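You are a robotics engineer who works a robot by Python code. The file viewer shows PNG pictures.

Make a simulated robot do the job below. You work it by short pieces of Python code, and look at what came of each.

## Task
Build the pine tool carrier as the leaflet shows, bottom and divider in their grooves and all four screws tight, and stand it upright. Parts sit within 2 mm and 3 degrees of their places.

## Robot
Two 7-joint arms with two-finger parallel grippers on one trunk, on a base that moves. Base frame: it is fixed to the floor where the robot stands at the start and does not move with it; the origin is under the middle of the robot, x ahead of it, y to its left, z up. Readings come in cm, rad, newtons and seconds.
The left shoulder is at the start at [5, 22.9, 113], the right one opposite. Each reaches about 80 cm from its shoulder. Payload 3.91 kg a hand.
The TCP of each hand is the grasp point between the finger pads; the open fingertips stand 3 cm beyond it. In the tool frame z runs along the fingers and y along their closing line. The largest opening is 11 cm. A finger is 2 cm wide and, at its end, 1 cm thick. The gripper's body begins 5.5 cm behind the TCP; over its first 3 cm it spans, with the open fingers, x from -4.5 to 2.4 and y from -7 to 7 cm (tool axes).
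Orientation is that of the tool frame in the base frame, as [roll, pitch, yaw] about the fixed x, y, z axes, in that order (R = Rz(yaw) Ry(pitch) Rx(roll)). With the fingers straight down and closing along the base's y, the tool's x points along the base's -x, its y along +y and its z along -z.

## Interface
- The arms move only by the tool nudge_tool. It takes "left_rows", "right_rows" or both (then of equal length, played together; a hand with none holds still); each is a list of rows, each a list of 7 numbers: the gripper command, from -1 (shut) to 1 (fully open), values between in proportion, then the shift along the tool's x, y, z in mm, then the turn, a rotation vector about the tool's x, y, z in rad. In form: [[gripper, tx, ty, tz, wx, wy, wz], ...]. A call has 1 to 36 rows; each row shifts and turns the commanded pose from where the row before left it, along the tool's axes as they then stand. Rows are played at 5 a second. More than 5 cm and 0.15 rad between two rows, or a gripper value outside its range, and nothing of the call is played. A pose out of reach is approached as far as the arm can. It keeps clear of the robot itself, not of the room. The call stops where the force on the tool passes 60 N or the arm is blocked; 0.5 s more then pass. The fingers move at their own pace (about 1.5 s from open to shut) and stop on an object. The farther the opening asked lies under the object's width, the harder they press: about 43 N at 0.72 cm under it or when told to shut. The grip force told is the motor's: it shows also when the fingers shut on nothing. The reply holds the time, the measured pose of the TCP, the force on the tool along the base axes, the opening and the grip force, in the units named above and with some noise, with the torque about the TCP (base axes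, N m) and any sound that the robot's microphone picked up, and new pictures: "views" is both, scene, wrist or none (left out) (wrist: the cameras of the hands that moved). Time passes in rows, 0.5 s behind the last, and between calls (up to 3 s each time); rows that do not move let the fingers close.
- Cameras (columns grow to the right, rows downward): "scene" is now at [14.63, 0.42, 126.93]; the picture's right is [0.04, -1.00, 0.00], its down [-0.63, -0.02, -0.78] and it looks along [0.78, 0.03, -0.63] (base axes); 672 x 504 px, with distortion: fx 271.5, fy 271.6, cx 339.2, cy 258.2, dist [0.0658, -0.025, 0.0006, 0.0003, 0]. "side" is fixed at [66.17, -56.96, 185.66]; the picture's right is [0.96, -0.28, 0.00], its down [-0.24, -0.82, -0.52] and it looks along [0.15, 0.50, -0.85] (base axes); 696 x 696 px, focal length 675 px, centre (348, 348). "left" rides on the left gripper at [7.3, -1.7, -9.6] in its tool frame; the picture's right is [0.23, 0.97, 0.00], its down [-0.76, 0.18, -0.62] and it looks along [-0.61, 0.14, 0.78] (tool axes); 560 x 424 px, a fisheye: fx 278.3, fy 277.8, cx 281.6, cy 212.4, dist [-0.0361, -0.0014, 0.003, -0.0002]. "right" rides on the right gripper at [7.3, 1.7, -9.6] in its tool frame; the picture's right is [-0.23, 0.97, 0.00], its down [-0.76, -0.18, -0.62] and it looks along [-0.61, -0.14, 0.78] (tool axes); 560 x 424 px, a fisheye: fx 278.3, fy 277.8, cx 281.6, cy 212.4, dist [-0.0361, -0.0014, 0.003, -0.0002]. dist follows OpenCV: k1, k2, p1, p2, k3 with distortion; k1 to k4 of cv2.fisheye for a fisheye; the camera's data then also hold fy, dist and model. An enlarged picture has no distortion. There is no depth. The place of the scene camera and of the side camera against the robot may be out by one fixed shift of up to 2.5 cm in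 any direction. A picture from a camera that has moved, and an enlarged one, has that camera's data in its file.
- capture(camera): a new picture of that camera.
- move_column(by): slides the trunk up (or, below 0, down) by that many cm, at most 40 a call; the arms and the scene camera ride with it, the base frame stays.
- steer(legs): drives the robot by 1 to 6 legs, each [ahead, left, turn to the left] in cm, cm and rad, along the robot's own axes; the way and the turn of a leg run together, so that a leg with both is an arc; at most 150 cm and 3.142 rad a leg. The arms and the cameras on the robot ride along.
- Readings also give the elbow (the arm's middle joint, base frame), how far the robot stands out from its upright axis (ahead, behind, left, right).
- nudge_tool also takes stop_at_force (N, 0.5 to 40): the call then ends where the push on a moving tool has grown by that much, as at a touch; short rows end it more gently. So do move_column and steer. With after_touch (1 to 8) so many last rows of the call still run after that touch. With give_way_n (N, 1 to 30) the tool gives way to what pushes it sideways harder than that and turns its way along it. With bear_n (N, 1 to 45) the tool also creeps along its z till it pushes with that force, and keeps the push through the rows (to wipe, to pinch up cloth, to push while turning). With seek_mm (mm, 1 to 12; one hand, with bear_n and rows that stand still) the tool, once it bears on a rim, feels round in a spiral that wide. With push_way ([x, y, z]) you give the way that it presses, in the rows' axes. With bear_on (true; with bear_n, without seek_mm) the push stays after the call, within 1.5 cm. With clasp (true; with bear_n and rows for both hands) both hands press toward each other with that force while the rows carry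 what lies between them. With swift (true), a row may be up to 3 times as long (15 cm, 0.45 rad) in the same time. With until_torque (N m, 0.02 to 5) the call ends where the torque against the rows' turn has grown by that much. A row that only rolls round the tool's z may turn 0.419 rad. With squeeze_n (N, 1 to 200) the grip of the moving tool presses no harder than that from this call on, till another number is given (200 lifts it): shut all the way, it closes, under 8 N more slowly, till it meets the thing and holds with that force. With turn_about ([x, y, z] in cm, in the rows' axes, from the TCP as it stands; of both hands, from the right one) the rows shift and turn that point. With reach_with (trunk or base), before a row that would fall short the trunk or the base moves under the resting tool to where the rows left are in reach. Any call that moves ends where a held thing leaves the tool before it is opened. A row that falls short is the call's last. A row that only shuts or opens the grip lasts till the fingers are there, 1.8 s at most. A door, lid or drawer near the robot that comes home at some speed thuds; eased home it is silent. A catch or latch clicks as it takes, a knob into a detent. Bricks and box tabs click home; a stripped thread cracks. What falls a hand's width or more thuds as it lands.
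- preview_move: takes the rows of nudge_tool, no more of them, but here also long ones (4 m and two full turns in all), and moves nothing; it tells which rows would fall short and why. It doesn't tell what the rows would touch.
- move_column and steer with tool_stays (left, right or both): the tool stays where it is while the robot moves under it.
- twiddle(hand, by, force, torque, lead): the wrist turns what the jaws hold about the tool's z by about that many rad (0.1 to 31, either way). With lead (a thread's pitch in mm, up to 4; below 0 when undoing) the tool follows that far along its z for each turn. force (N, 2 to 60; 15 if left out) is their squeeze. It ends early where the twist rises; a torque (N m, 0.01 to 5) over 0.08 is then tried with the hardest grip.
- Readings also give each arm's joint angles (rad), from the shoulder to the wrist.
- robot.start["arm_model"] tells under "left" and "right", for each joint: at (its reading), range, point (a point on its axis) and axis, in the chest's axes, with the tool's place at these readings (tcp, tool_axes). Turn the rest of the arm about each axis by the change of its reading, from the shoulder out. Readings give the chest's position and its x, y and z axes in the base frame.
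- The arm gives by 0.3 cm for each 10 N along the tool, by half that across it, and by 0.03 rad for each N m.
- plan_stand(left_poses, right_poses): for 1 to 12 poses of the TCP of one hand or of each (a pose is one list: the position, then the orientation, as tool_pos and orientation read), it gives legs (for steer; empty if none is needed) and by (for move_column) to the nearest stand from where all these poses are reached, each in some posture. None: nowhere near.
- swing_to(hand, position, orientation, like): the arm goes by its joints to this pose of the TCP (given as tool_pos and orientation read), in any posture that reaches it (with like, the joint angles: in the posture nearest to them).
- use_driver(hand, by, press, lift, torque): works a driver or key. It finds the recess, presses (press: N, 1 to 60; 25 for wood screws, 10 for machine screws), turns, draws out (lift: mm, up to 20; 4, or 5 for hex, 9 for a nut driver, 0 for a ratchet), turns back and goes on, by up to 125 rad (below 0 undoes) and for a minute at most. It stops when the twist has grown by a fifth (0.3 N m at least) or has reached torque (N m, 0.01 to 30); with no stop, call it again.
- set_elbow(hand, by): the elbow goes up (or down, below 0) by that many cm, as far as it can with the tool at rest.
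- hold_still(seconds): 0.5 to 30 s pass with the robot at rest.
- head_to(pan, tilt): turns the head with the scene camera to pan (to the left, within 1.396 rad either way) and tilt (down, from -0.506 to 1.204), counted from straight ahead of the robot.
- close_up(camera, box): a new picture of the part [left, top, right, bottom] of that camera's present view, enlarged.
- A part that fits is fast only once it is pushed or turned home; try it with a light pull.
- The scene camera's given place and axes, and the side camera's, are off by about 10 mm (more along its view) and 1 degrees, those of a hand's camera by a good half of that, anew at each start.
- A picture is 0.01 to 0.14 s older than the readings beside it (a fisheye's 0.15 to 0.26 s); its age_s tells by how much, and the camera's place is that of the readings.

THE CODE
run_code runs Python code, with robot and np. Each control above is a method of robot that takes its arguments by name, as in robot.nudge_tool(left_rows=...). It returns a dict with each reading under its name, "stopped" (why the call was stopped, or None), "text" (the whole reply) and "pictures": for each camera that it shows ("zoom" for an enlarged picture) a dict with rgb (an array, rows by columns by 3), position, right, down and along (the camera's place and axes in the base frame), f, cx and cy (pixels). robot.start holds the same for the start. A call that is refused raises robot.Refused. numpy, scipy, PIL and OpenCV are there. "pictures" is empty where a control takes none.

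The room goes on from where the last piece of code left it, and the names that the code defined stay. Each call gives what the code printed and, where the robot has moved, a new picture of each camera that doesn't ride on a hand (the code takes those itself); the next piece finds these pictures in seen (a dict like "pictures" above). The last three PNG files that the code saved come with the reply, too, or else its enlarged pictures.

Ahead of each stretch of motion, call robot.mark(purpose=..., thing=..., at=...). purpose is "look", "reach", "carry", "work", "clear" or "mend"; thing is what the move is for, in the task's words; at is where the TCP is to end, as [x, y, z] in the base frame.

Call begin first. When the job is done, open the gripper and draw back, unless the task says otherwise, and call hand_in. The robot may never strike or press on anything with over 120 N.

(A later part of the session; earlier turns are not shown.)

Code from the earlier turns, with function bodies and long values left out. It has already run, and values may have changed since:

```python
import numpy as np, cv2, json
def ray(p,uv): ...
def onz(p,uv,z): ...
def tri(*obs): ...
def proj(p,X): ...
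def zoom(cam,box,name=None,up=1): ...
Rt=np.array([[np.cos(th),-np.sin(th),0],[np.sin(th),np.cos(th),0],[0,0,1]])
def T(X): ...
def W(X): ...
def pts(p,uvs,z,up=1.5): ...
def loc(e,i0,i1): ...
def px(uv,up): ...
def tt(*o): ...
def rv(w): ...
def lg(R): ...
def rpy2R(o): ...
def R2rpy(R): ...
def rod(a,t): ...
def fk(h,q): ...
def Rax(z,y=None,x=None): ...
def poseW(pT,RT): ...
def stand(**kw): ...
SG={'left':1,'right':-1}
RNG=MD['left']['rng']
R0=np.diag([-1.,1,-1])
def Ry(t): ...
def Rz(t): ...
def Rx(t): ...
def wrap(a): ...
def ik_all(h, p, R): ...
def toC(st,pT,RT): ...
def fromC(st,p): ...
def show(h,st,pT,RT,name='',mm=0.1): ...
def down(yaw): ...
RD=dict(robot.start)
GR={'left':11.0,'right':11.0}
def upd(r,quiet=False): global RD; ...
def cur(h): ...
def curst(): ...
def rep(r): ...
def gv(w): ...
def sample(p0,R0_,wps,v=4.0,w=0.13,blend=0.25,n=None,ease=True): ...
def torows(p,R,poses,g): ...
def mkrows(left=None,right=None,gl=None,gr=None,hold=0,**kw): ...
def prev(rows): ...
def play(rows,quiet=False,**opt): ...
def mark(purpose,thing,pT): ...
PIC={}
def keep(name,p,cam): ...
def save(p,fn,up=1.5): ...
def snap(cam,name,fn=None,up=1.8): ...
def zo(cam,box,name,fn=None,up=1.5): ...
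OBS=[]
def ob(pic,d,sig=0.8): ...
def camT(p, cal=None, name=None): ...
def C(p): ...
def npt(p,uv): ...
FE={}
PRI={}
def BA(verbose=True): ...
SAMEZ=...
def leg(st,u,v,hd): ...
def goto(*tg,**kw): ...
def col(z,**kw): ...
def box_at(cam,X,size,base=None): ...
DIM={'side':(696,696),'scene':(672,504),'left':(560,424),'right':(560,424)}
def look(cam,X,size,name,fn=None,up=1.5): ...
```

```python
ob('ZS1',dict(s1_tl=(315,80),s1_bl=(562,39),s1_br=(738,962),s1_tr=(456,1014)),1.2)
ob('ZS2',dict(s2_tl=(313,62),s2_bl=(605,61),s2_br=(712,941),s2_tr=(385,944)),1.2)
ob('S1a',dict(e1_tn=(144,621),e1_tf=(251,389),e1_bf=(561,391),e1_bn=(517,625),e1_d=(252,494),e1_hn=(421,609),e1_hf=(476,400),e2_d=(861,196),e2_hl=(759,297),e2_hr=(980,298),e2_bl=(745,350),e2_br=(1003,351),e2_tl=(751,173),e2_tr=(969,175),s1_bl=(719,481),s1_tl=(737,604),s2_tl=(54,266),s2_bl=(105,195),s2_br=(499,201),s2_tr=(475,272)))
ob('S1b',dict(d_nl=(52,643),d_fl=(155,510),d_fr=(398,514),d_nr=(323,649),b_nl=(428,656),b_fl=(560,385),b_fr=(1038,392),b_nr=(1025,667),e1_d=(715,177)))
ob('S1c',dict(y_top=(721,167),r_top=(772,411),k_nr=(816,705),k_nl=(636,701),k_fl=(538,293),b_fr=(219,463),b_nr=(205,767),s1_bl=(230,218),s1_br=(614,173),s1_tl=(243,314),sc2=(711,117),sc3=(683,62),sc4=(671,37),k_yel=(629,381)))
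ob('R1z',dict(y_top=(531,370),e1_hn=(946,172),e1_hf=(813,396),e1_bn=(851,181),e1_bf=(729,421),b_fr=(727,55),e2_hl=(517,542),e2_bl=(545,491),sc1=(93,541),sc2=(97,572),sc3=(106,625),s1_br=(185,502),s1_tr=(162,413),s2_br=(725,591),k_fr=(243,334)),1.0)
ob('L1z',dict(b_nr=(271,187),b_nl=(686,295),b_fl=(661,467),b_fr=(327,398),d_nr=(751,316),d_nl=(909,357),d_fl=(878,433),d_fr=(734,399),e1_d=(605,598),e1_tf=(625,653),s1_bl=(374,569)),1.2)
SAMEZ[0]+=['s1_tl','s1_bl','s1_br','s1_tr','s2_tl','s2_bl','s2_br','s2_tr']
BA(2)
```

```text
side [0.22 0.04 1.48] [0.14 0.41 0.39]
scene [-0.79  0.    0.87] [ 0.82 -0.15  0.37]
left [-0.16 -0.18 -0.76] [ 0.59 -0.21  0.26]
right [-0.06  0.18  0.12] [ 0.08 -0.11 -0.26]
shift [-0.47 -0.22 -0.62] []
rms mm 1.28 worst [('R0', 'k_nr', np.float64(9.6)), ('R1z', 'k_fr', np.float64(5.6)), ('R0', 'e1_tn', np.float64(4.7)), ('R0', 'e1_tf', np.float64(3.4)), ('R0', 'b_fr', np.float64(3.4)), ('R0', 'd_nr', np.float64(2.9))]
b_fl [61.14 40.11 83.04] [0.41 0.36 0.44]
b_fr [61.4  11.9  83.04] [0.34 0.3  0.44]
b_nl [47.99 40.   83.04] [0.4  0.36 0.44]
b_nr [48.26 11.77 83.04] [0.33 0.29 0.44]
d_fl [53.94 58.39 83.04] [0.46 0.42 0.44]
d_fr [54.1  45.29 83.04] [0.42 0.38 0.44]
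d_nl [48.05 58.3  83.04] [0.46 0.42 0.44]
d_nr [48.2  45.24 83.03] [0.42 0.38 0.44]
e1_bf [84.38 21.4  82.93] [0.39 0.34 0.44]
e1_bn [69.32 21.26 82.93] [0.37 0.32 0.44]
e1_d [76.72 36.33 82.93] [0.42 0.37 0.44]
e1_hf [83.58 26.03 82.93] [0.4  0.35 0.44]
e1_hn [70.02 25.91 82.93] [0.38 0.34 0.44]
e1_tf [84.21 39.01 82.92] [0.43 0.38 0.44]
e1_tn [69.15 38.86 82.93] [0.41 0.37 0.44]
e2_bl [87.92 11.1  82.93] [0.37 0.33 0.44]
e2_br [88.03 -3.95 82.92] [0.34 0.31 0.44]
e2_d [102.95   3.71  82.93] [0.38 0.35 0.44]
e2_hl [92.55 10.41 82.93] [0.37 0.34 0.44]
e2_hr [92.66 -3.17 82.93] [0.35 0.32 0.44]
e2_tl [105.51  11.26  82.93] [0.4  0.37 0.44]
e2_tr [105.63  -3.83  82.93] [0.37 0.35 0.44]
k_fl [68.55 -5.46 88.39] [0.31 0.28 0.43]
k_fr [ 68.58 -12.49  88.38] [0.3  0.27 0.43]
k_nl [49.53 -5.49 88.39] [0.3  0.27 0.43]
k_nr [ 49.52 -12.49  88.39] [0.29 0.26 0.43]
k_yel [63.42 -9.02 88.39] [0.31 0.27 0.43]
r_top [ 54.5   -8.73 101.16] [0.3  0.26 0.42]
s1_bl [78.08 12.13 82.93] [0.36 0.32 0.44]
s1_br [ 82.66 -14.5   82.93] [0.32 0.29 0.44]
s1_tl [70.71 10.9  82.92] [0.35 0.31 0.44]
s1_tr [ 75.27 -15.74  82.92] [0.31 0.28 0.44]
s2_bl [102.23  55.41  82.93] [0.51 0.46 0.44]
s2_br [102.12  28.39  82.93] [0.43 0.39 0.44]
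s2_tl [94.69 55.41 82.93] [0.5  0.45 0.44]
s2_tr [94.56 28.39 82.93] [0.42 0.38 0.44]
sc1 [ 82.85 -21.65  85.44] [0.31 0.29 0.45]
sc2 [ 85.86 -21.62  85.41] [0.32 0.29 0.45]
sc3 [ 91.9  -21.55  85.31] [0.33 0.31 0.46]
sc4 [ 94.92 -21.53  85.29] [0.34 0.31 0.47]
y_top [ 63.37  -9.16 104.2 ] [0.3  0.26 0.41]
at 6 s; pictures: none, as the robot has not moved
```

```python
OBS[:]=[o for o in OBS if (o[0],o[1]) not in [('R0','k_nr'),('R1z','k_fr')]]
OBS[:]=[(o[0],o[1],o[2],2.5 if o[0] in('R0','L0') else o[3]) for o in OBS]
BA(1)
ZT=FE['e1_d'][2]-1.5;print('table',ZT)
PS=np.radians(np.arange(-180,180,1.))
def mkbox(lo,hi): lo=np.array(lo,float);hi=np.array(hi,float);return ((lo+hi)/2,np.eye(3),(hi-lo)/2)
def leafbox():
    a=np.array([61.0,47.0,ZT]);b=np.array([76.4,44.0,107.8]);e=np.array([9.4,41.4,0]);e/=np.linalg.norm(e);u_=b-a;u_-=e*(u_@e);L=np.linalg.norm(u_);u_/=L
    return (a+u_*L/2+e*21.2,np.stack([e,u_,np.cross(e,u_)],1),np.array([21.2,L/2,0.4]))
OBST={'table':mkbox([46.3,-25.6,ZT-3],[108.3,97,ZT]),'wall':mkbox([109,-200,0],[120,200,250]),'block':mkbox([49.5,-12.5,ZT],[68.6,-5.5,ZT+7]),'red':mkbox([52.9,-10.4,ZT+7],[56.1,-7.1,101.3]),'yel':mkbox([61.4,-11.3,ZT+9],[65.4,-7,104.3]),'leaf':leafbox(),'rack':mkbox([78.3,-23.4,ZT],[96.5,-19.8,ZT+4.5]),'bottom':mkbox([48,11.8,ZT],[61.4,40.1,ZT+1.65])}
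def sdbox(P,b):
    d=np.abs((P-b[0])@b[1])-b[2];return np.linalg.norm(np.maximum(d,0),axis=1)+np.minimum(d.max(1),0)
def handpts(h,w):
    S=[]
    for sg in(-1,1):
        for z in np.arange(-5,2.6,0.75):
            for x in(-.5,.5): S.append([x,sg*(w/2+.5),z,.5,0])
            if z<0.5:S.append([0,sg*(w/2+1),z,.9,0])
    for x in(-3.5,-1,1.4):
        for y in np.arange(-6,6.1,1.5):
            for z in(-6.5,-8.5,-10.5): S.append([x,y,z,1,1])
    S+=[[0,0,-13,4.6,2],[0,0,-19,6.3,2],[8.4,-1.9*SG[h],-10.9,2.7,3]]
    return np.array(S)
PN=['finger','body','wrist','cam','forearm','upper']
def spheres(h,st,p,R,el,w):
    S=handpts(h,w);P=p+S[:,:3]@R.T;wr=p-19*R[:,2];sh=fromC(st,[5,22.9*SG[h],0]);t=np.linspace(0,1,9)[:,None]
    return np.vstack([P,el+(wr-el)*t,sh+(el-sh)*t]),np.concatenate([S[:,3],[5.5]*9,[6]*9]),np.concatenate([S[:,4],[4]*9,[5]*9]).astype(int)
def simarm(h,st,poses,q0=None,w=None,thr=4,obst=None,verbose=True,ign=()):
    q=np.array(RD[h+'_joint angles'] if q0 is None else q0,float);w=GR[h] if w is None else w;best={};out=[];mm=9;mj=0
    for k,(p,R) in enumerate(poses):
        r=ik_all(h,*toC(st,p,R))
        if r is None: print(h,'row',k,'out of reach');break
        Q,m,el=r;lim=np.minimum(Q-RNG[:,0],RNG[:,1]-Q)
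        c=(((Q-q)**2)*np.array([2,2,1.5,1,1,1,.7])).sum(-1)+30*(np.maximum(0.06-lim,0)**2).sum(-1)*10
        i,b=np.unravel_index(c.argmin(),c.shape);mj=max(mj,np.abs(Q[i,b]-q).max());q=Q[i,b];e=fromC(st,el[i]);mm=min(mm,m[i,b])
        P,rad,kind=spheres(h,st,p,R,e,w);out.append((q,e,np.degrees(PS[i]),P,rad,kind))
        for n,bx in (obst or OBST).items():
            d=sdbox(P,bx)-rad
            for kk in range(6):
                dd=d[kind==kk].min()
                if dd<thr and (n,PN[kk]) not in ign and dd<best.get((n,PN[kk]),(9,))[0]: best[(n,PN[kk])]=(round(float(dd),1),k)
    if verbose and out: print(h,'n',len(poses),'end q',q,'el',np.round(out[-1][1]),'psi',round(out[-1][2]),'min margin %.2f maxstep %.2f'%(mm,mj),best)
    return out
def armgap(a,b):
    g=[]
    for x,y in zip(a,b):
        d=np.linalg.norm(x[3][:,None]-y[3][None],axis=2)-x[4][:,None]-y[4][None];i,j=np.unravel_index(d.argmin(),d.shape);g.append((round(float(d.min()),1),PN[x[5][i]],PN[y[5][j]]))
    return min(g)
def rect(n4):
    P=np.array([FE[n] for n in n4]);return P.mean(0)
s1c=rect(['s1_tl','s1_bl','s1_br','s1_tr']);s1a=(FE['s1_tl']+FE['s1_bl']-FE['s1_tr']-FE['s1_br']);s1a[2]=0;s1a/=np.linalg.norm(s1a);s1yaw=np.degrees(np.arctan2(s1a[1],s1a[0]));print(s1c,s1yaw)
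gR=s1c+6.5*s1a;gR[2]=ZT+3.3
e1c=rect(['e1_tn','e1_tf','e1_bf','e1_bn']);print(e1c)
pL0=e1c+[0,-1,3]
wR=[([64,-8,115],down(140),4),(gR+[0,0,22],down(s1yaw)),(gR+[0,0,7],down(s1yaw))]
wL=[([64,31,110],down(130)),(pL0+[0,0,8],down(90.5))]
rows,poses=mkrows(left=wL,right=wR,gl=8,gr=10.5)
a=simarm('left',curst(),poses['left']);b=simarm('right',curst(),poses['right']+[(gR,down(s1yaw))]);print(armgap(a,b))
prev(rows)
```

```text
side [0.09 0.11 1.46] [0.13 0.43 0.37]
scene [-0.62 -0.02  0.83] [ 0.83 -0.17  0.37]
left [-0.14 -0.09 -0.73] [ 0.49 -0.14  0.21]
right [0.08 0.07 0.03] [-0.05 -0.1  -0.16]
shift [-0.31  0.07 -0.63] []
rms mm 1.08 worst [('R0', 'e1_tn', np.float64(5.6)), ('R0', 'e1_tf', np.float64(4.2)), ('R0', 'b_fr', np.float64(4.0)), ('R0', 'b_fl', np.float64(3.5)), ('R0', 'd_fr', np.float64(3.5)), ('L0', 'd_nr', np.float64(3.3))]
table 81.54689193174404
[76.76 -1.65 83.04] 99.73133693800948
[76.84 30.23 83.04]
left n 17 end q [ 1.41  0.6  -1.56  1.28  1.47 -1.46 -0.88] el [ 52.  46. 117.] psi 90 min margin 0.05 maxstep 0.16 {('leaf', 'cam'): (3.5, 16)}
right n 18 end q [ 1.22  0.09 -1.53  0.93 -1.86  1.37 -0.89] el [ 55. -16. 110.] psi 90 min margin -0.13 maxstep 2.00 {('yel', 'forearm'): (-2.4, 17), ('table', 'finger'): (0.3, 17), ('red', 'forearm'): (2.9, 17)}
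(8.7, 'body', 'cam')
preview: right hand would fall short: row 8, 9, 10, 11, 12, 13, 14, 15, 16 (row 8: joint 1, 2 at its end (1 is at the shoulder); short by 0.7 cm and 0.017 rad; another posture of the arm reaches the last pose; with reach_with the robot looks for a place from which the rows are in reach)
at 6 s; pictures: scene, side
```

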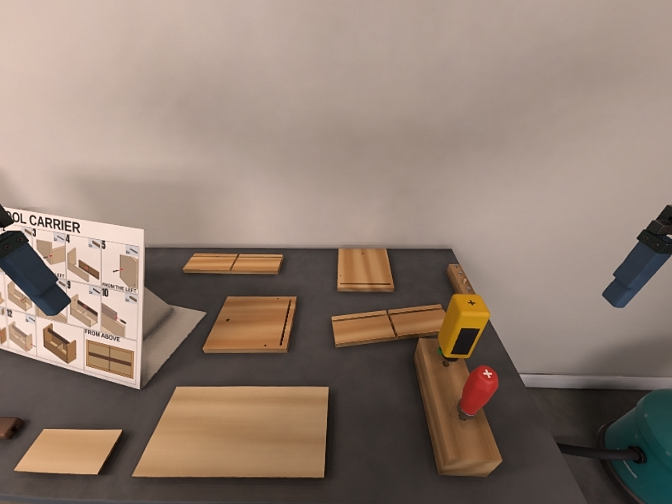

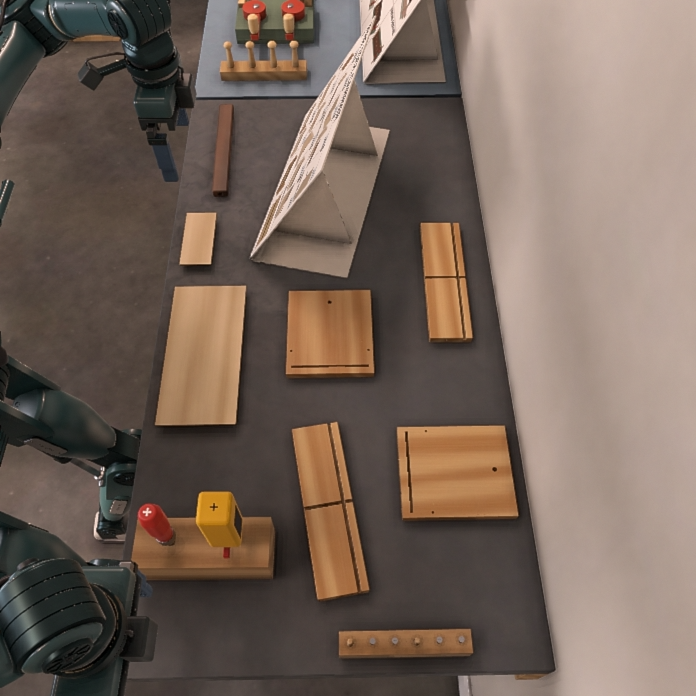

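```python
def ik_all(h,p,R):
    s=SG[h];Sh=np.array([5,22.9*s,0.]);w=p-19*R[:,2]-Sh;d=np.linalg.norm(w)
    l1=np.hypot(31,2);l2=np.hypot(30,2)
    c=(d*d-l1*l1-l2*l2)/(2*l1*l2)
    if abs(c)>1: return None
    q4=np.arccos(c)+np.arctan(2/31)+np.arctan(2/30)
    e0=np.array([2,0,-31.]);w0=e0+Ry(-q4)@np.array([-2,0,-30.])
    a0=w0/d;b0=e0-a0*(e0@a0);b0/=np.linalg.norm(b0);F0=np.stack([a0,b0,np.cross(a0,b0)],1)
    a=w/d;ref=np.array([-0.5,0,-1.]);b=ref-a*(ref@a);b/=np.linalg.norm(b);o=np.cross(a,b)*s
    B=np.cos(PS)[:,None]*b+np.sin(PS)[:,None]*o
    F=np.stack([np.tile(a,(len(PS),1)),B,np.cross(a,B)],2);R3=F@F0.T
    el=Sh+R3@e0
    bq=np.arcsin(np.clip(-R3[:,1,2],-1,1));aq=np.arctan2(R3[:,0,2],R3[:,2,2]);cq=np.arctan2(R3[:,1,0],R3[:,1,1])
    sh1=np.stack([-aq,s*bq,s*cq],1);sh2=np.stack([wrap(-aq+np.pi),wrap(np.pi-s*bq),wrap(s*cq+np.pi)],1)
    M=np.transpose(R3@Ry(-q4),(0,2,1))@(R@R0.T)
    be=np.arccos(np.clip(M[:,2,2],-1,1));al=np.arctan2(M[:,1,2],M[:,0,2]);ga=np.arctan2(M[:,2,1],-M[:,2,0])
    wa=np.stack([s*al,-be,s*ga],1);wb=np.stack([wrap(s*al+np.pi),be,wrap(s*ga+np.pi)],1)
    q=np.stack([np.concatenate([sh,np.full((len(PS),1),q4),x],1) for sh in (sh1,sh2) for x in (wa,wb)],1)
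    return q,np.minimum(q-RNG[:,0],RNG[:,1]-q).min(-1),el
def qat(h,st,p,R,psi,b): 
    q,m,el=ik_all(h,*toC(st,p,R));i=int(psi+180);return q[i,b]
def simswing(h,st,q0,q1,w=11,obst=None):
    best={};out=[]
    for t in np.linspace(0,1,15):
        q=q0+(q1-q0)*t;p,R,A,P=fk(h,q);Rh=Rz(np.radians(st[2]));p=fromC(st,p);R=Rh@R;e=fromC(st,P[3])
        S,rad,kind=spheres(h,st,p,R,e,w);out.append((q,e,p,S,rad,kind))
        for n,bx in (obst or OBST).items():
            d=sdbox(S,bx)-rad
            for kk in range(6):
                dd=d[kind==kk].min()
                if dd<5 and dd<best.get((n,PN[kk]),(9,))[0]: best[(n,PN[kk])]=(round(float(dd),1),round(t,2))
    print('swing',best);print(np.round([o[2] for o in out[::2]]).tolist());return out
st=curst()
for off in (6.5,9):
  g=s1c+off*s1a;g[2]=ZT+3.3
  for tilt in (0,15,25):
    Rg=down(s1yaw)@Ry(np.radians(-tilt))
    gg=g.copy();gg[2]=ZT+0.3+3*np.cos(np.radians(tilt))+np.sin(np.radians(tilt))
    res=[]
    for psi in (90,110,130,150):
        r=ik_all('right',*toC(st,gg,Rg))
        if r is None: continue
        q,m,el=r;P,rad,kind=spheres('right',st,gg,Rg,fromC(st,el[psi+180]),10);res.append((psi,round(m[psi+180,1],2),round((sdbox(P,OBST['yel'])-rad).min(),1)))
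    print(off,tilt,np.round(Rg[:,2],2),[tuple(map(float,x)) for x in res])
q0=np.array(RD['right_joint angles'])
for dz in (10,20,28):
    q1=qat('right',st,gR+[0,0,dz],down(s1yaw),140,1);print(q1);o=simswing('right',st,q0,q1)
```

```text
6.5 0 [ 0.  0. -1.] [(90.0, 0.49, -2.4), (110.0, 0.47, -0.5), (130.0, 0.39, 1.6), (150.0, 0.09, 3.4)]
6.5 15 [ 0.04 -0.26 -0.97] [(90.0, 0.35, -1.1), (110.0, 0.33, 0.9), (130.0, 0.28, 3.0), (150.0, 0.11, 5.1)]
6.5 25 [ 0.07 -0.42 -0.91] [(90.0, 0.23, 0.5), (110.0, 0.22, 1.7), (130.0, 0.17, 3.7), (150.0, 0.1, 5.7)]
9 0 [ 0.  0. -1.] [(90.0, 0.42, -1.8), (110.0, 0.41, 0.5), (130.0, 0.35, 2.4), (150.0, 0.1, 4.3)]
9 15 [ 0.04 -0.26 -0.97] [(90.0, 0.27, 0.1), (110.0, 0.26, 1.8), (130.0, 0.21, 4.0), (150.0, 0.12, 6.1)]
9 25 [ 0.07 -0.42 -0.91] [(90.0, 0.13, 3.0), (110.0, 0.12, 3.8), (130.0, 0.08, 5.1), (150.0, 0.02, 6.7)]
[ 1.79  0.03 -2.25  1.09 -1.02  1.11 -0.89]
swing {('block', 'finger'): (1.0, np.float64(0.64)), ('red', 'finger'): (3.5, np.float64(0.57)), ('yel', 'finger'): (-1.3, np.float64(0.64)), ('yel', 'body'): (-2.1, np.float64(0.71)), ('yel', 'cam'): (1.9, np.float64(0.64)), ('block', 'body'): (3.9, np.float64(0.64)), ('yel', 'wrist'): (1.3, np.float64(0.71)), ('yel', 'forearm'): (-0.2, np.float64(0.79))}
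[[58.0, -26.0, 114.0], [58.0, -32.0, 110.0], [60.0, -32.0, 103.0], [63.0, -24.0, 96.0], [66.0, -12.0, 93.0], [68.0, -1.0, 91.0], [69.0, 5.0, 91.0], [76.0, 5.0, 95.0]]
[ 1.96  0.06 -2.18  1.12 -0.95  1.27 -0.91]
swing {('yel', 'finger'): (-2.3, np.float64(0.64)), ('yel', 'body'): (-0.6, np.float64(0.71)), ('yel', 'wrist'): (3.8, np.float64(0.64))}
[[58.0, -26.0, 114.0], [58.0, -32.0, 111.0], [60.0, -32.0, 105.0], [64.0, -24.0, 100.0], [68.0, -12.0, 99.0], [69.0, -2.0, 99.0], [71.0, 4.0, 100.0], [76.0, 5.0, 105.0]]
[ 2.06  0.06 -2.11  1.05 -0.89  1.44 -0.95]
swing {('yel', 'finger'): (-2.3, np.float64(0.64)), ('yel', 'body'): (2.3, np.float64(0.71))}
[[58.0, -26.0, 114.0], [58.0, -33.0, 112.0], [60.0, -32.0, 107.0], [64.0, -25.0, 103.0], [68.0, -14.0, 102.0], [71.0, -3.0, 104.0], [72.0, 3.0, 107.0], [76.0, 5.0, 113.0]]
at 6 s; pictures: none, as the robot has not moved
```

```python
def swingclear(h,st,q0,q1,w=11):
    dm=99;zs=[];ps=[]
    for t in np.linspace(0,1,13):
        q=q0+(q1-q0)*t;p,R,A,P=fk(h,q);p=fromC(st,p);R=Rz(np.radians(st[2]))@R;e=fromC(st,P[3])
        S,rad,kind=spheres(h,st,p,R,e,w);dm=min(dm,min((sdbox(S,bx)-rad).min() for bx in OBST.values()));ps.append(p)
    ps=np.array(ps);return dm,ps[:,2].min(),np.linalg.norm(np.diff(ps,axis=0),axis=1).sum()
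out=[]
for tg in [(60,-20,120),(62,-10,120),(66,-5,120),(70,0,120),(70,0,125),(74,4,120),(74,4,125),(65,-15,125),(60,-25,116)]:
  for psi in (60,80,100,120,140):
    for yaw in (100,140):
        r=ik_all('right',*toC(st,tg,down(yaw)))
        if r is None: continue
        q,m,el=r;i=psi+180
        if m[i,1]<0.05: continue
        out.append((tg,psi,yaw,round(m[i,1],2),*np.round(swingclear('right',st,q0,q[i,1]),1)))
for o in out: print(o[0],o[1],o[2],[float(x) for x in o[3:]])
```

```text
(60, -20, 120) 80 100 [0.11, 11.2, 112.6, 25.7]
(60, -20, 120) 80 140 [0.11, 11.1, 112.6, 25.7]
(60, -20, 120) 100 100 [0.37, 8.9, 111.5, 28.9]
(60, -20, 120) 100 140 [0.37, 9.1, 111.5, 28.9]
(62, -10, 120) 100 100 [0.21, 8.1, 111.5, 32.9]
(62, -10, 120) 100 140 [0.21, 8.6, 111.5, 32.9]
(62, -10, 120) 120 100 [0.46, 7.9, 111.3, 33.7]
(62, -10, 120) 120 140 [0.46, 7.5, 111.3, 33.7]
(62, -10, 120) 140 100 [0.16, 7.1, 111.0, 38.3]
(62, -10, 120) 140 140 [0.16, 5.3, 111.0, 38.3]
(66, -5, 120) 100 100 [0.16, 7.3, 110.0, 41.0]
(66, -5, 120) 100 140 [0.16, 7.5, 110.0, 41.0]
(66, -5, 120) 120 100 [0.39, 6.4, 110.2, 40.0]
(66, -5, 120) 120 140 [0.39, 5.3, 110.2, 40.0]
(66, -5, 120) 140 100 [0.35, 5.2, 110.0, 41.8]
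(66, -5, 120) 140 140 [0.35, 3.3, 110.0, 41.8]
(70, 0, 120) 100 100 [0.13, 4.7, 108.0, 51.0]
(70, 0, 120) 100 140 [0.13, 4.7, 108.0, 51.0]
(70, 0, 120) 120 100 [0.34, 3.9, 108.4, 48.9]
(70, 0, 120) 120 140 [0.34, 3.5, 108.4, 48.9]
(70, 0, 120) 140 100 [0.47, 3.3, 108.4, 48.7]
(70, 0, 120) 140 140 [0.47, 1.6, 108.4, 48.7]
(70, 0, 125) 120 100 [0.22, 6.3, 109.7, 51.6]
(70, 0, 125) 120 140 [0.22, 6.2, 109.7, 51.6]
(70, 0, 125) 140 100 [0.39, 5.3, 109.3, 51.0]
(70, 0, 125) 140 140 [0.39, 3.7, 109.3, 51.0]
(74, 4, 120) 100 100 [0.12, 3.0, 105.5, 61.9]
(74, 4, 120) 100 140 [0.12, 3.5, 105.5, 61.9]
(74, 4, 120) 120 100 [0.29, 1.5, 105.7, 59.3]
(74, 4, 120) 120 140 [0.29, 2.7, 105.7, 59.3]
(74, 4, 120) 140 100 [0.43, 0.7, 105.7, 58.1]
(74, 4, 120) 140 140 [0.43, -0.5, 105.7, 58.1]
(74, 4, 125) 120 100 [0.17, 3.7, 106.7, 63.0]
(74, 4, 125) 120 140 [0.17, 4.3, 106.7, 63.0]
(74, 4, 125) 140 100 [0.3, 2.3, 106.4, 61.7]
(74, 4, 125) 140 140 [0.3, 1.4, 106.4, 61.7]
(65, -15, 125) 100 100 [0.19, 11.2, 112.3, 35.4]
(65, -15, 125) 100 140 [0.19, 11.1, 112.3, 35.4]
(65, -15, 125) 120 100 [0.33, 8.9, 111.2, 38.1]
(65, -15, 125) 120 140 [0.33, 9.2, 111.2, 38.1]
(60, -25, 116) 80 100 [0.23, 11.2, 110.7, 24.2]
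(60, -25, 116) 80 140 [0.23, 10.7, 110.7, 24.2]
(60, -25, 116) 100 100 [0.06, 6.7, 109.1, 29.9]
(60, -25, 116) 100 140 [0.06, 6.3, 109.1, 29.9]
at 6 s; pictures: none, as the robot has not moved
```

```python
def swing(h,p,R,like): return upd(robot.swing_to(hand=h,position=[float(x) for x in W(p)],orientation=[float(x) for x in R2rpy(Rt@R)],like=[float(x) for x in like]))
gR=s1c+8*s1a;gR[2]=ZT+3.3
tg=np.array([62,-8,120.]);q1=qat('right',st,tg,down(100),135,1);print(q1,swingclear('right',st,q0,q1))
mark('reach','first side panel',gR)
swing('right',tg,down(100),q1)
wR=[(gR+[0,0,22],down(s1yaw)),(gR+[0,0,7],down(s1yaw))]
wL=[([64,31,110],down(130)),(pL0+[0,0,8],down(90.5))]
rows,poses=mkrows(left=wL,right=wR,gl=8,gr=10.5)
a=simarm('left',curst(),poses['left']);b=simarm('right',curst(),poses['right']+[(gR,down(s1yaw))]);print(armgap(a,b))
prev(rows)
```

```text
[ 2.53  0.56 -2.22  1.79 -0.82  1.41 -0.85] (np.float64(7.753600927311885), np.float64(111.19351733366028), np.float64(36.74126956583453))
t 11.7 stopped: None | stand [ 20.9   7.9  -0.2 120.9]
 L p[ 54.16  43.8  115.8 ] z[0.001, -0.002, -1.0] x[-1.0, 0.006, -0.001] w10.99 g0.0 F[-0.01  0.41 -0.6 ] M[ 0.04  0.   -0.04]
    q[ 1.78  1.42 -1.3   2.1   1.86 -1.97  0.74] el[ 33.  61. 123.]
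 R p[ 61.97  -7.98 120.03] z[-0.0, -0.002, -1.0] x[-0.173, 0.985, -0.002] w10.98 g0.1 F[ 1.24 -0.68  0.  ] M[-0.01 -0.03  0.  ]
    q[ 2.48  0.59 -2.16  1.79 -0.86  1.45 -0.82] el[ 43. -31. 141.]
left n 15 end q [ 1.45  0.6  -1.62  1.27  1.51 -1.42 -0.88] el [ 53.  46. 118.] psi 93 min margin 0.07 maxstep 0.18 {('leaf', 'cam'): (3.5, 14)}
right n 16 end q [ 1.58 -0.09 -2.36  0.91 -1.01  0.98 -0.93] el [ 57. -11. 120.] psi 143 min margin 0.20 maxstep 0.16 {('table', 'finger'): (0.3, 15), ('yel', 'forearm'): (3.3, 15)}
(7.2, 'body', 'cam')
preview: every row is in reach
at 12 s; pictures: scene, side
```

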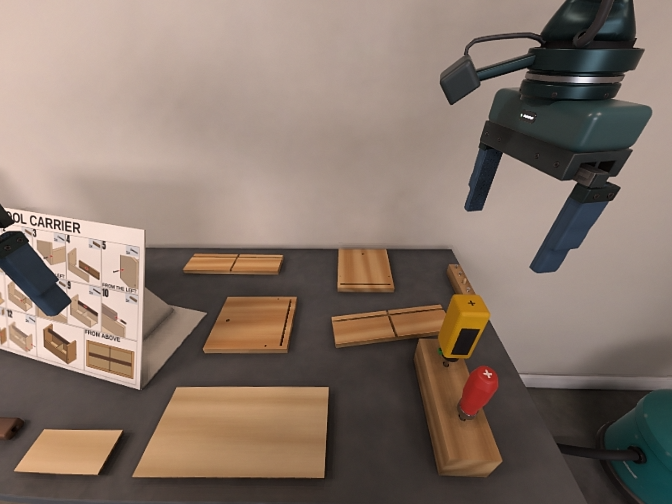

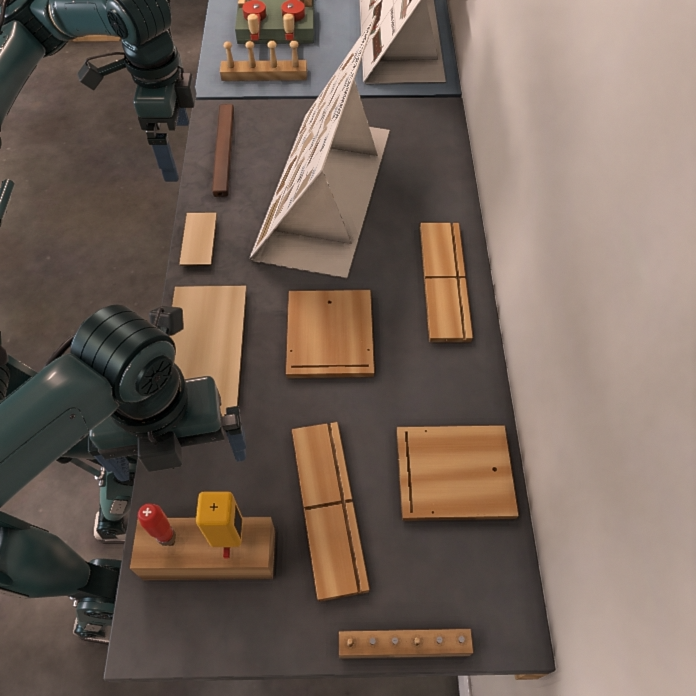

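```python
zo('right',[130,30,460,290],'R2z','z1.png',1.8)
zo('scene',[430,40,660,280],'S2z')
zo('side',[120,330,270,480],'D2z')
mark('reach','first side panel and first end panel',gR)
r=play(rows)
zo('right',[110,20,450,290],'R3z','z2.png',1.8)
zo('left',[110,20,450,290],'L3z','z3.png',1.8)
```

```text
t 15.3 stopped: None | stand [ 20.9   8.   -0.2 120.7]
 L p[76.85 29.16 94.03] z[-0.005, 0.002, -1.0] x[-0.013, 1.0, 0.002] w8.01 g0.0 F[-0.1  0.7  0.1] M[-0.02  0.01 -0.01]
    q[ 1.39  0.6  -1.52  1.27  1.44 -1.48 -0.87] el[ 52.  46. 116.]
 R p[75.47  6.43 91.87] z[-0.0, -0.001, -1.0] x[-0.173, 0.985, -0.001] w10.52 g0.0 F[-0.07 -0.12 -0.9 ] M[ 0.03 -0.02 -0.02]
    q[ 1.7  -0.01 -2.22  1.03 -1.08  1.1  -0.87] el[ 57. -13. 124.]
  > left joints allow a turn about the tool's z of: [2.094, -3.84]
  > right joints allow a turn about the tool's z of: [4.014, -2.094]
at 15 s; pictures: scene, side, z1.png, z2.png, z3.png
```

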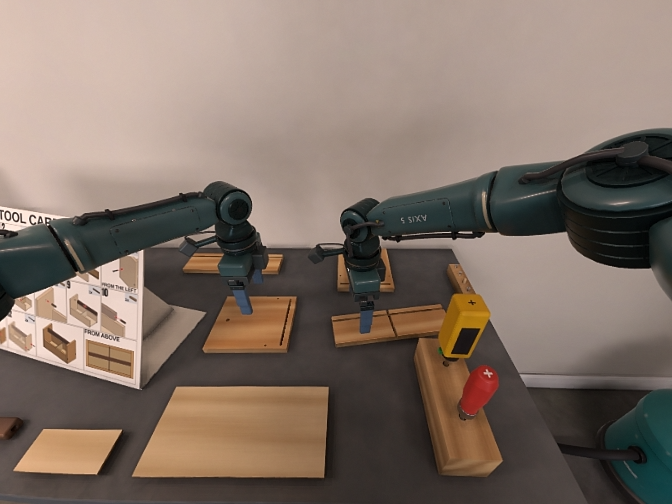

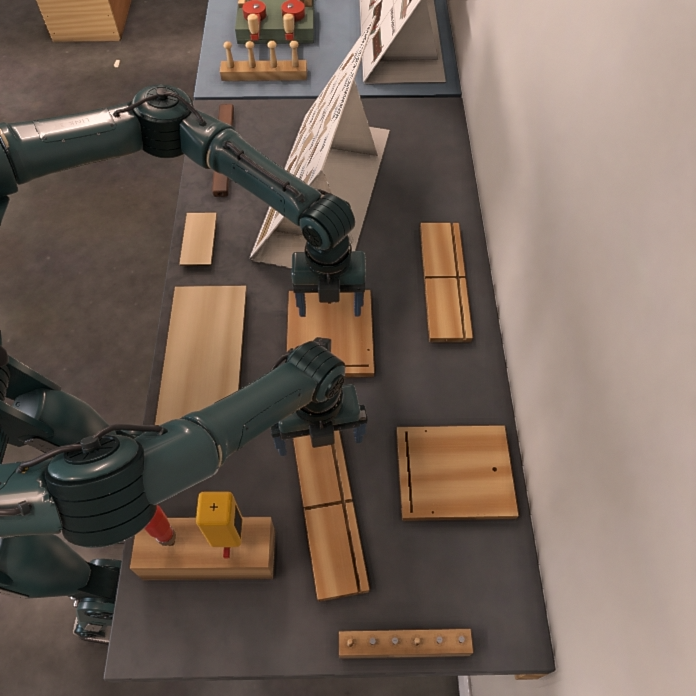

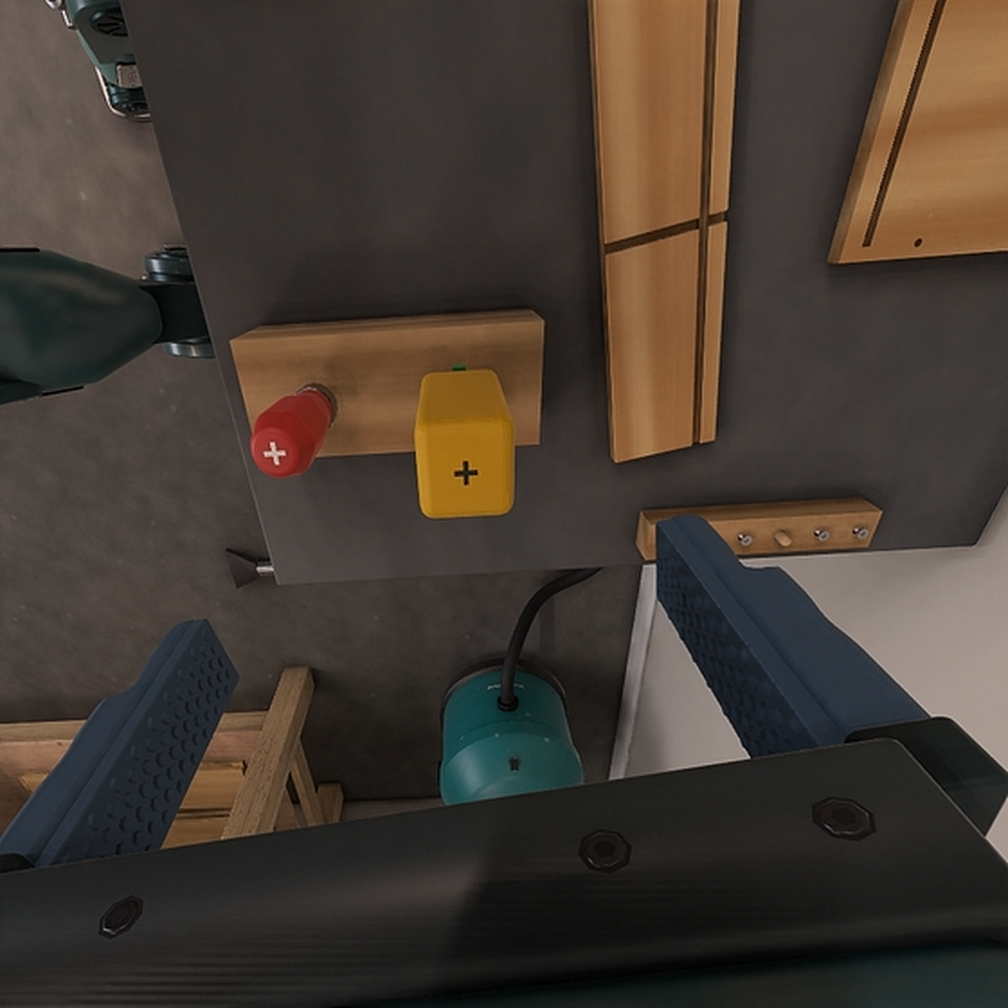

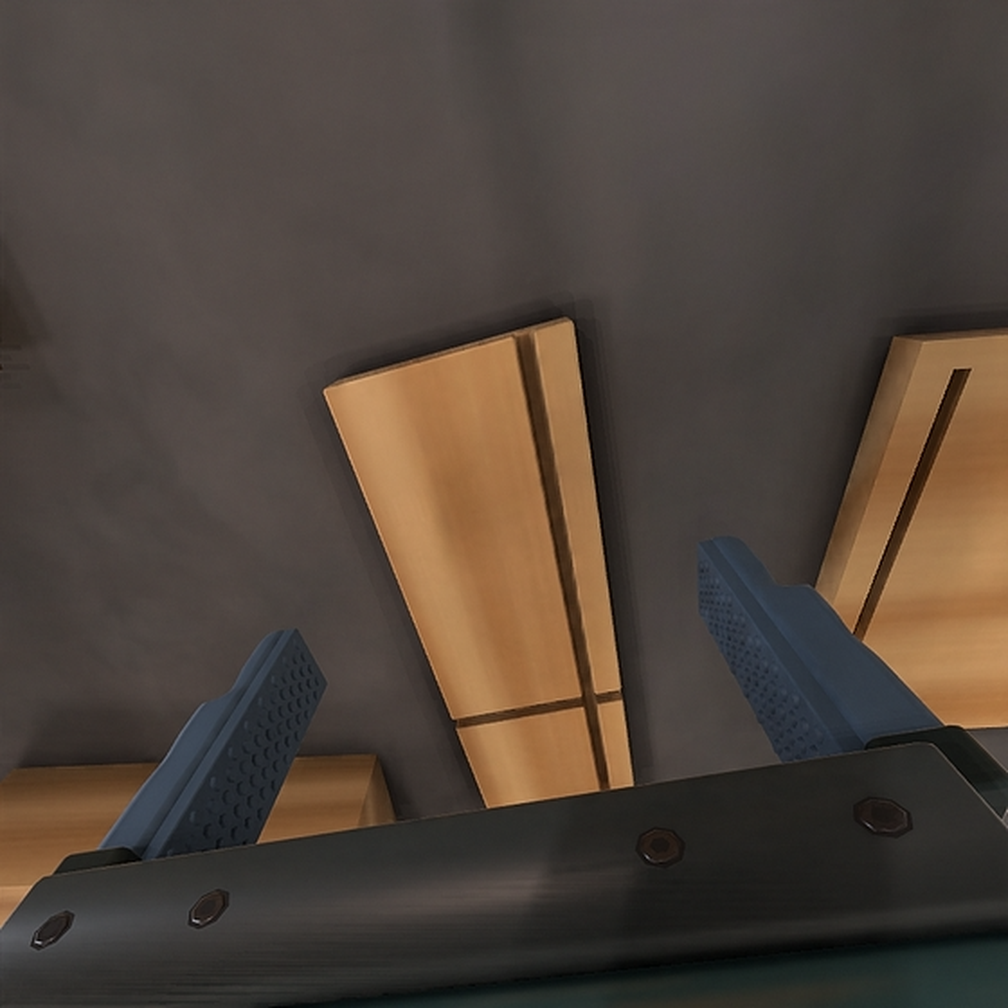

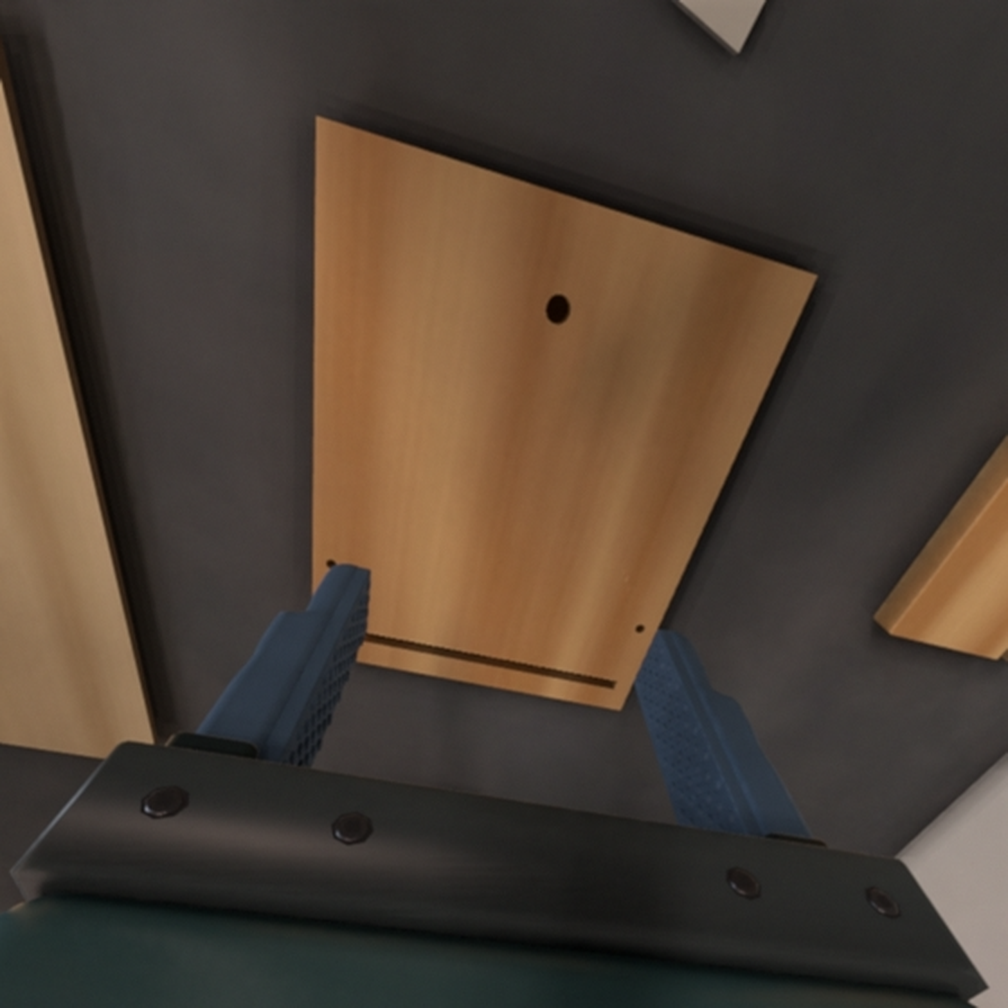

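```python
ob('R2z',dict(y_top=(466,473),r_top=(274,454),k_nl=(230,341),k_fl=(544,321),k_fr=(540,443),s1_tr=(615,463),s1_br=(716,441),e2_hr=(918,242),e2_br=(840,263),sc2=(745,540),sc3=(823,536),sc4=(860,534)),1.0)
ob('R3z',dict(s1_tl=(324,390),s1_bl=(573,320),e2_bl=(923,340)),1.5)
ob('L3z',dict(e1_tn=(317,115),e1_tf=(818,276),e1_d=(558,309),e1_hn=(331,563),e1_hf=(640,629),e1_bf=(621,710),s2_tr=(890,634)),1.0)
def fing(pic,d):
    h=PIC[pic]['cam'][0].upper();w=PIC[pic]['w'+h]
    for k,uv in d.items():
        n=f'{h}:{pic}{k}';PRI[n]=(np.array([1.0 if k[0]=='n' else -1.0,(w/2)*(-1 if k[1]=='l' else 1),3.0]),np.array([.12,.06,.08]));ob(pic,{n:uv},1.2)
fing('R3z',dict(nl=(298,629),fl=(328,683),nr=(699,545),fr=(699,615)))
fing('R2z',dict(nl=(206,619),fl=(238,676),nr=(657,524),fr=(658,597)))
fing('L3z',dict(nl=(370,570),nr=(660,631),fr=(634,678)))
BA(2)
save(PIC['S2z'],'z1.png',1.6);save(PIC['D2z'],'z2.png',1.5)
```

```text
side [-0.11  0.21  1.44] [0.16 0.42 0.29]
scene [-0.37 -0.05  0.64] [ 0.85 -0.24  0.32]
left [ 0.05  0.33 -0.76] [ 1.02 -0.14  0.15]
right [0.31 0.24 0.04] [ 0.18  0.12 -0.23]
shift [-0.32  0.51 -0.6 ] []
rms mm 1.15 worst [('R0', 'e1_tn', np.float64(6.8)), ('R0', 'e1_tf', np.float64(5.4)), ('R0', 'd_fr', np.float64(4.3)), ('L0', 'd_nr', np.float64(4.2)), ('R0', 'b_fl', np.float64(4.2)), ('R0', 'b_fr', np.float64(4.1))]
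L:L3zfr [-0.85  4.    3.04] [0.1  0.05 0.08]
L:L3znl [ 1.02 -4.03  3.  ] [0.09 0.05 0.08]
L:L3znr [1.   4.03 2.98] [0.09 0.06 0.08]
R:R2zfl [-0.87 -5.49  3.03] [0.09 0.05 0.07]
R:R2zfr [-0.89  5.52  3.02] [0.09 0.05 0.08]
R:R2znl [ 1.02 -5.48  3.01] [0.08 0.05 0.07]
R:R2znr [1.04 5.5  3.  ] [0.08 0.05 0.08]
R:R3zfl [-0.97 -5.27  3.  ] [0.08 0.05 0.07]
R:R3zfr [-1.04  5.27  2.98] [0.08 0.05 0.08]
R:R3znl [ 0.94 -5.26  2.99] [0.08 0.05 0.07]
R:R3znr [0.94 5.28 2.98] [0.08 0.05 0.08]
b_fl [61.03 40.34 83.45] [0.08 0.08 0.11]
b_fr [61.33 12.25 83.45] [0.05 0.05 0.11]
b_nl [47.94 40.21 83.45] [0.08 0.09 0.11]
b_nr [48.25 12.1  83.45] [0.06 0.06 0.11]
d_fl [53.84 58.54 83.45] [0.11 0.11 0.11]
d_fr [54.02 45.49 83.45] [0.09 0.09 0.11]
d_nl [47.97 58.44 83.45] [0.11 0.12 0.11]
d_nr [48.14 45.43 83.45] [0.09 0.1  0.11]
e1_bf [84.19 21.75 83.36] [0.06 0.06 0.11]
e1_bn [69.2  21.58 83.36] [0.05 0.06 0.11]
e1_d [76.54 36.6  83.36] [0.07 0.07 0.11]
e1_hf [83.39 26.35 83.36] [0.06 0.06 0.11]
e1_hn [69.89 26.21 83.36] [0.06 0.06 0.11]
e1_tf [84.01 39.28 83.36] [0.07 0.08 0.11]
e1_tn [69.   39.11 83.36] [0.07 0.07 0.11]
e2_bl [87.73 11.5  83.36] [0.05 0.06 0.11]
e2_br [87.87 -3.49 83.35] [0.06 0.06 0.11]
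e2_d [102.71   4.16  83.36] [0.07 0.08 0.11]
e2_hl [92.35 10.82 83.36] [0.06 0.07 0.11]
e2_hr [92.47 -2.7  83.36] [0.06 0.06 0.11]
e2_tl [105.25  11.69  83.36] [0.07 0.08 0.11]
e2_tr [105.39  -3.33  83.36] [0.08 0.08 0.11]
k_fl [68.46 -5.03 88.81] [0.05 0.05 0.11]
k_fr [ 68.53 -12.04  88.81] [0.05 0.06 0.12]
k_nl [49.51 -5.09 88.82] [0.08 0.08 0.11]
k_nr [ 49.55 -12.04  88.82] [0.06 0.07 0.11]
k_yel [63.33 -8.56 88.82] [0.1  0.08 0.12]
r_top [ 54.47  -8.31 101.5 ] [0.06 0.06 0.12]
s1_bl [77.93 12.51 83.36] [0.06 0.06 0.11]
s1_br [ 82.53 -14.    83.36] [0.07 0.07 0.11]
s1_tl [70.6  11.26 83.35] [0.06 0.06 0.11]
s1_tr [ 75.17 -15.24  83.36] [0.07 0.07 0.11]
s2_bl [101.93  55.66  83.36] [0.11 0.13 0.11]
s2_br [101.85  28.74  83.36] [0.08 0.1  0.11]
s2_tl [94.41 55.64 83.36] [0.11 0.12 0.11]
s2_tr [94.33 28.73 83.36] [0.08 0.08 0.11]
sc1 [ 82.72 -21.11  85.82] [0.07 0.07 0.14]
sc2 [ 85.72 -21.08  85.8 ] [0.07 0.07 0.13]
sc3 [ 91.74 -21.01  85.72] [0.08 0.07 0.16]
sc4 [ 94.74 -20.98  85.72] [0.08 0.08 0.18]
y_top [ 63.3   -8.72 104.51] [0.05 0.06 0.11]
at 15 s; pictures: z1.png, z2.png
```

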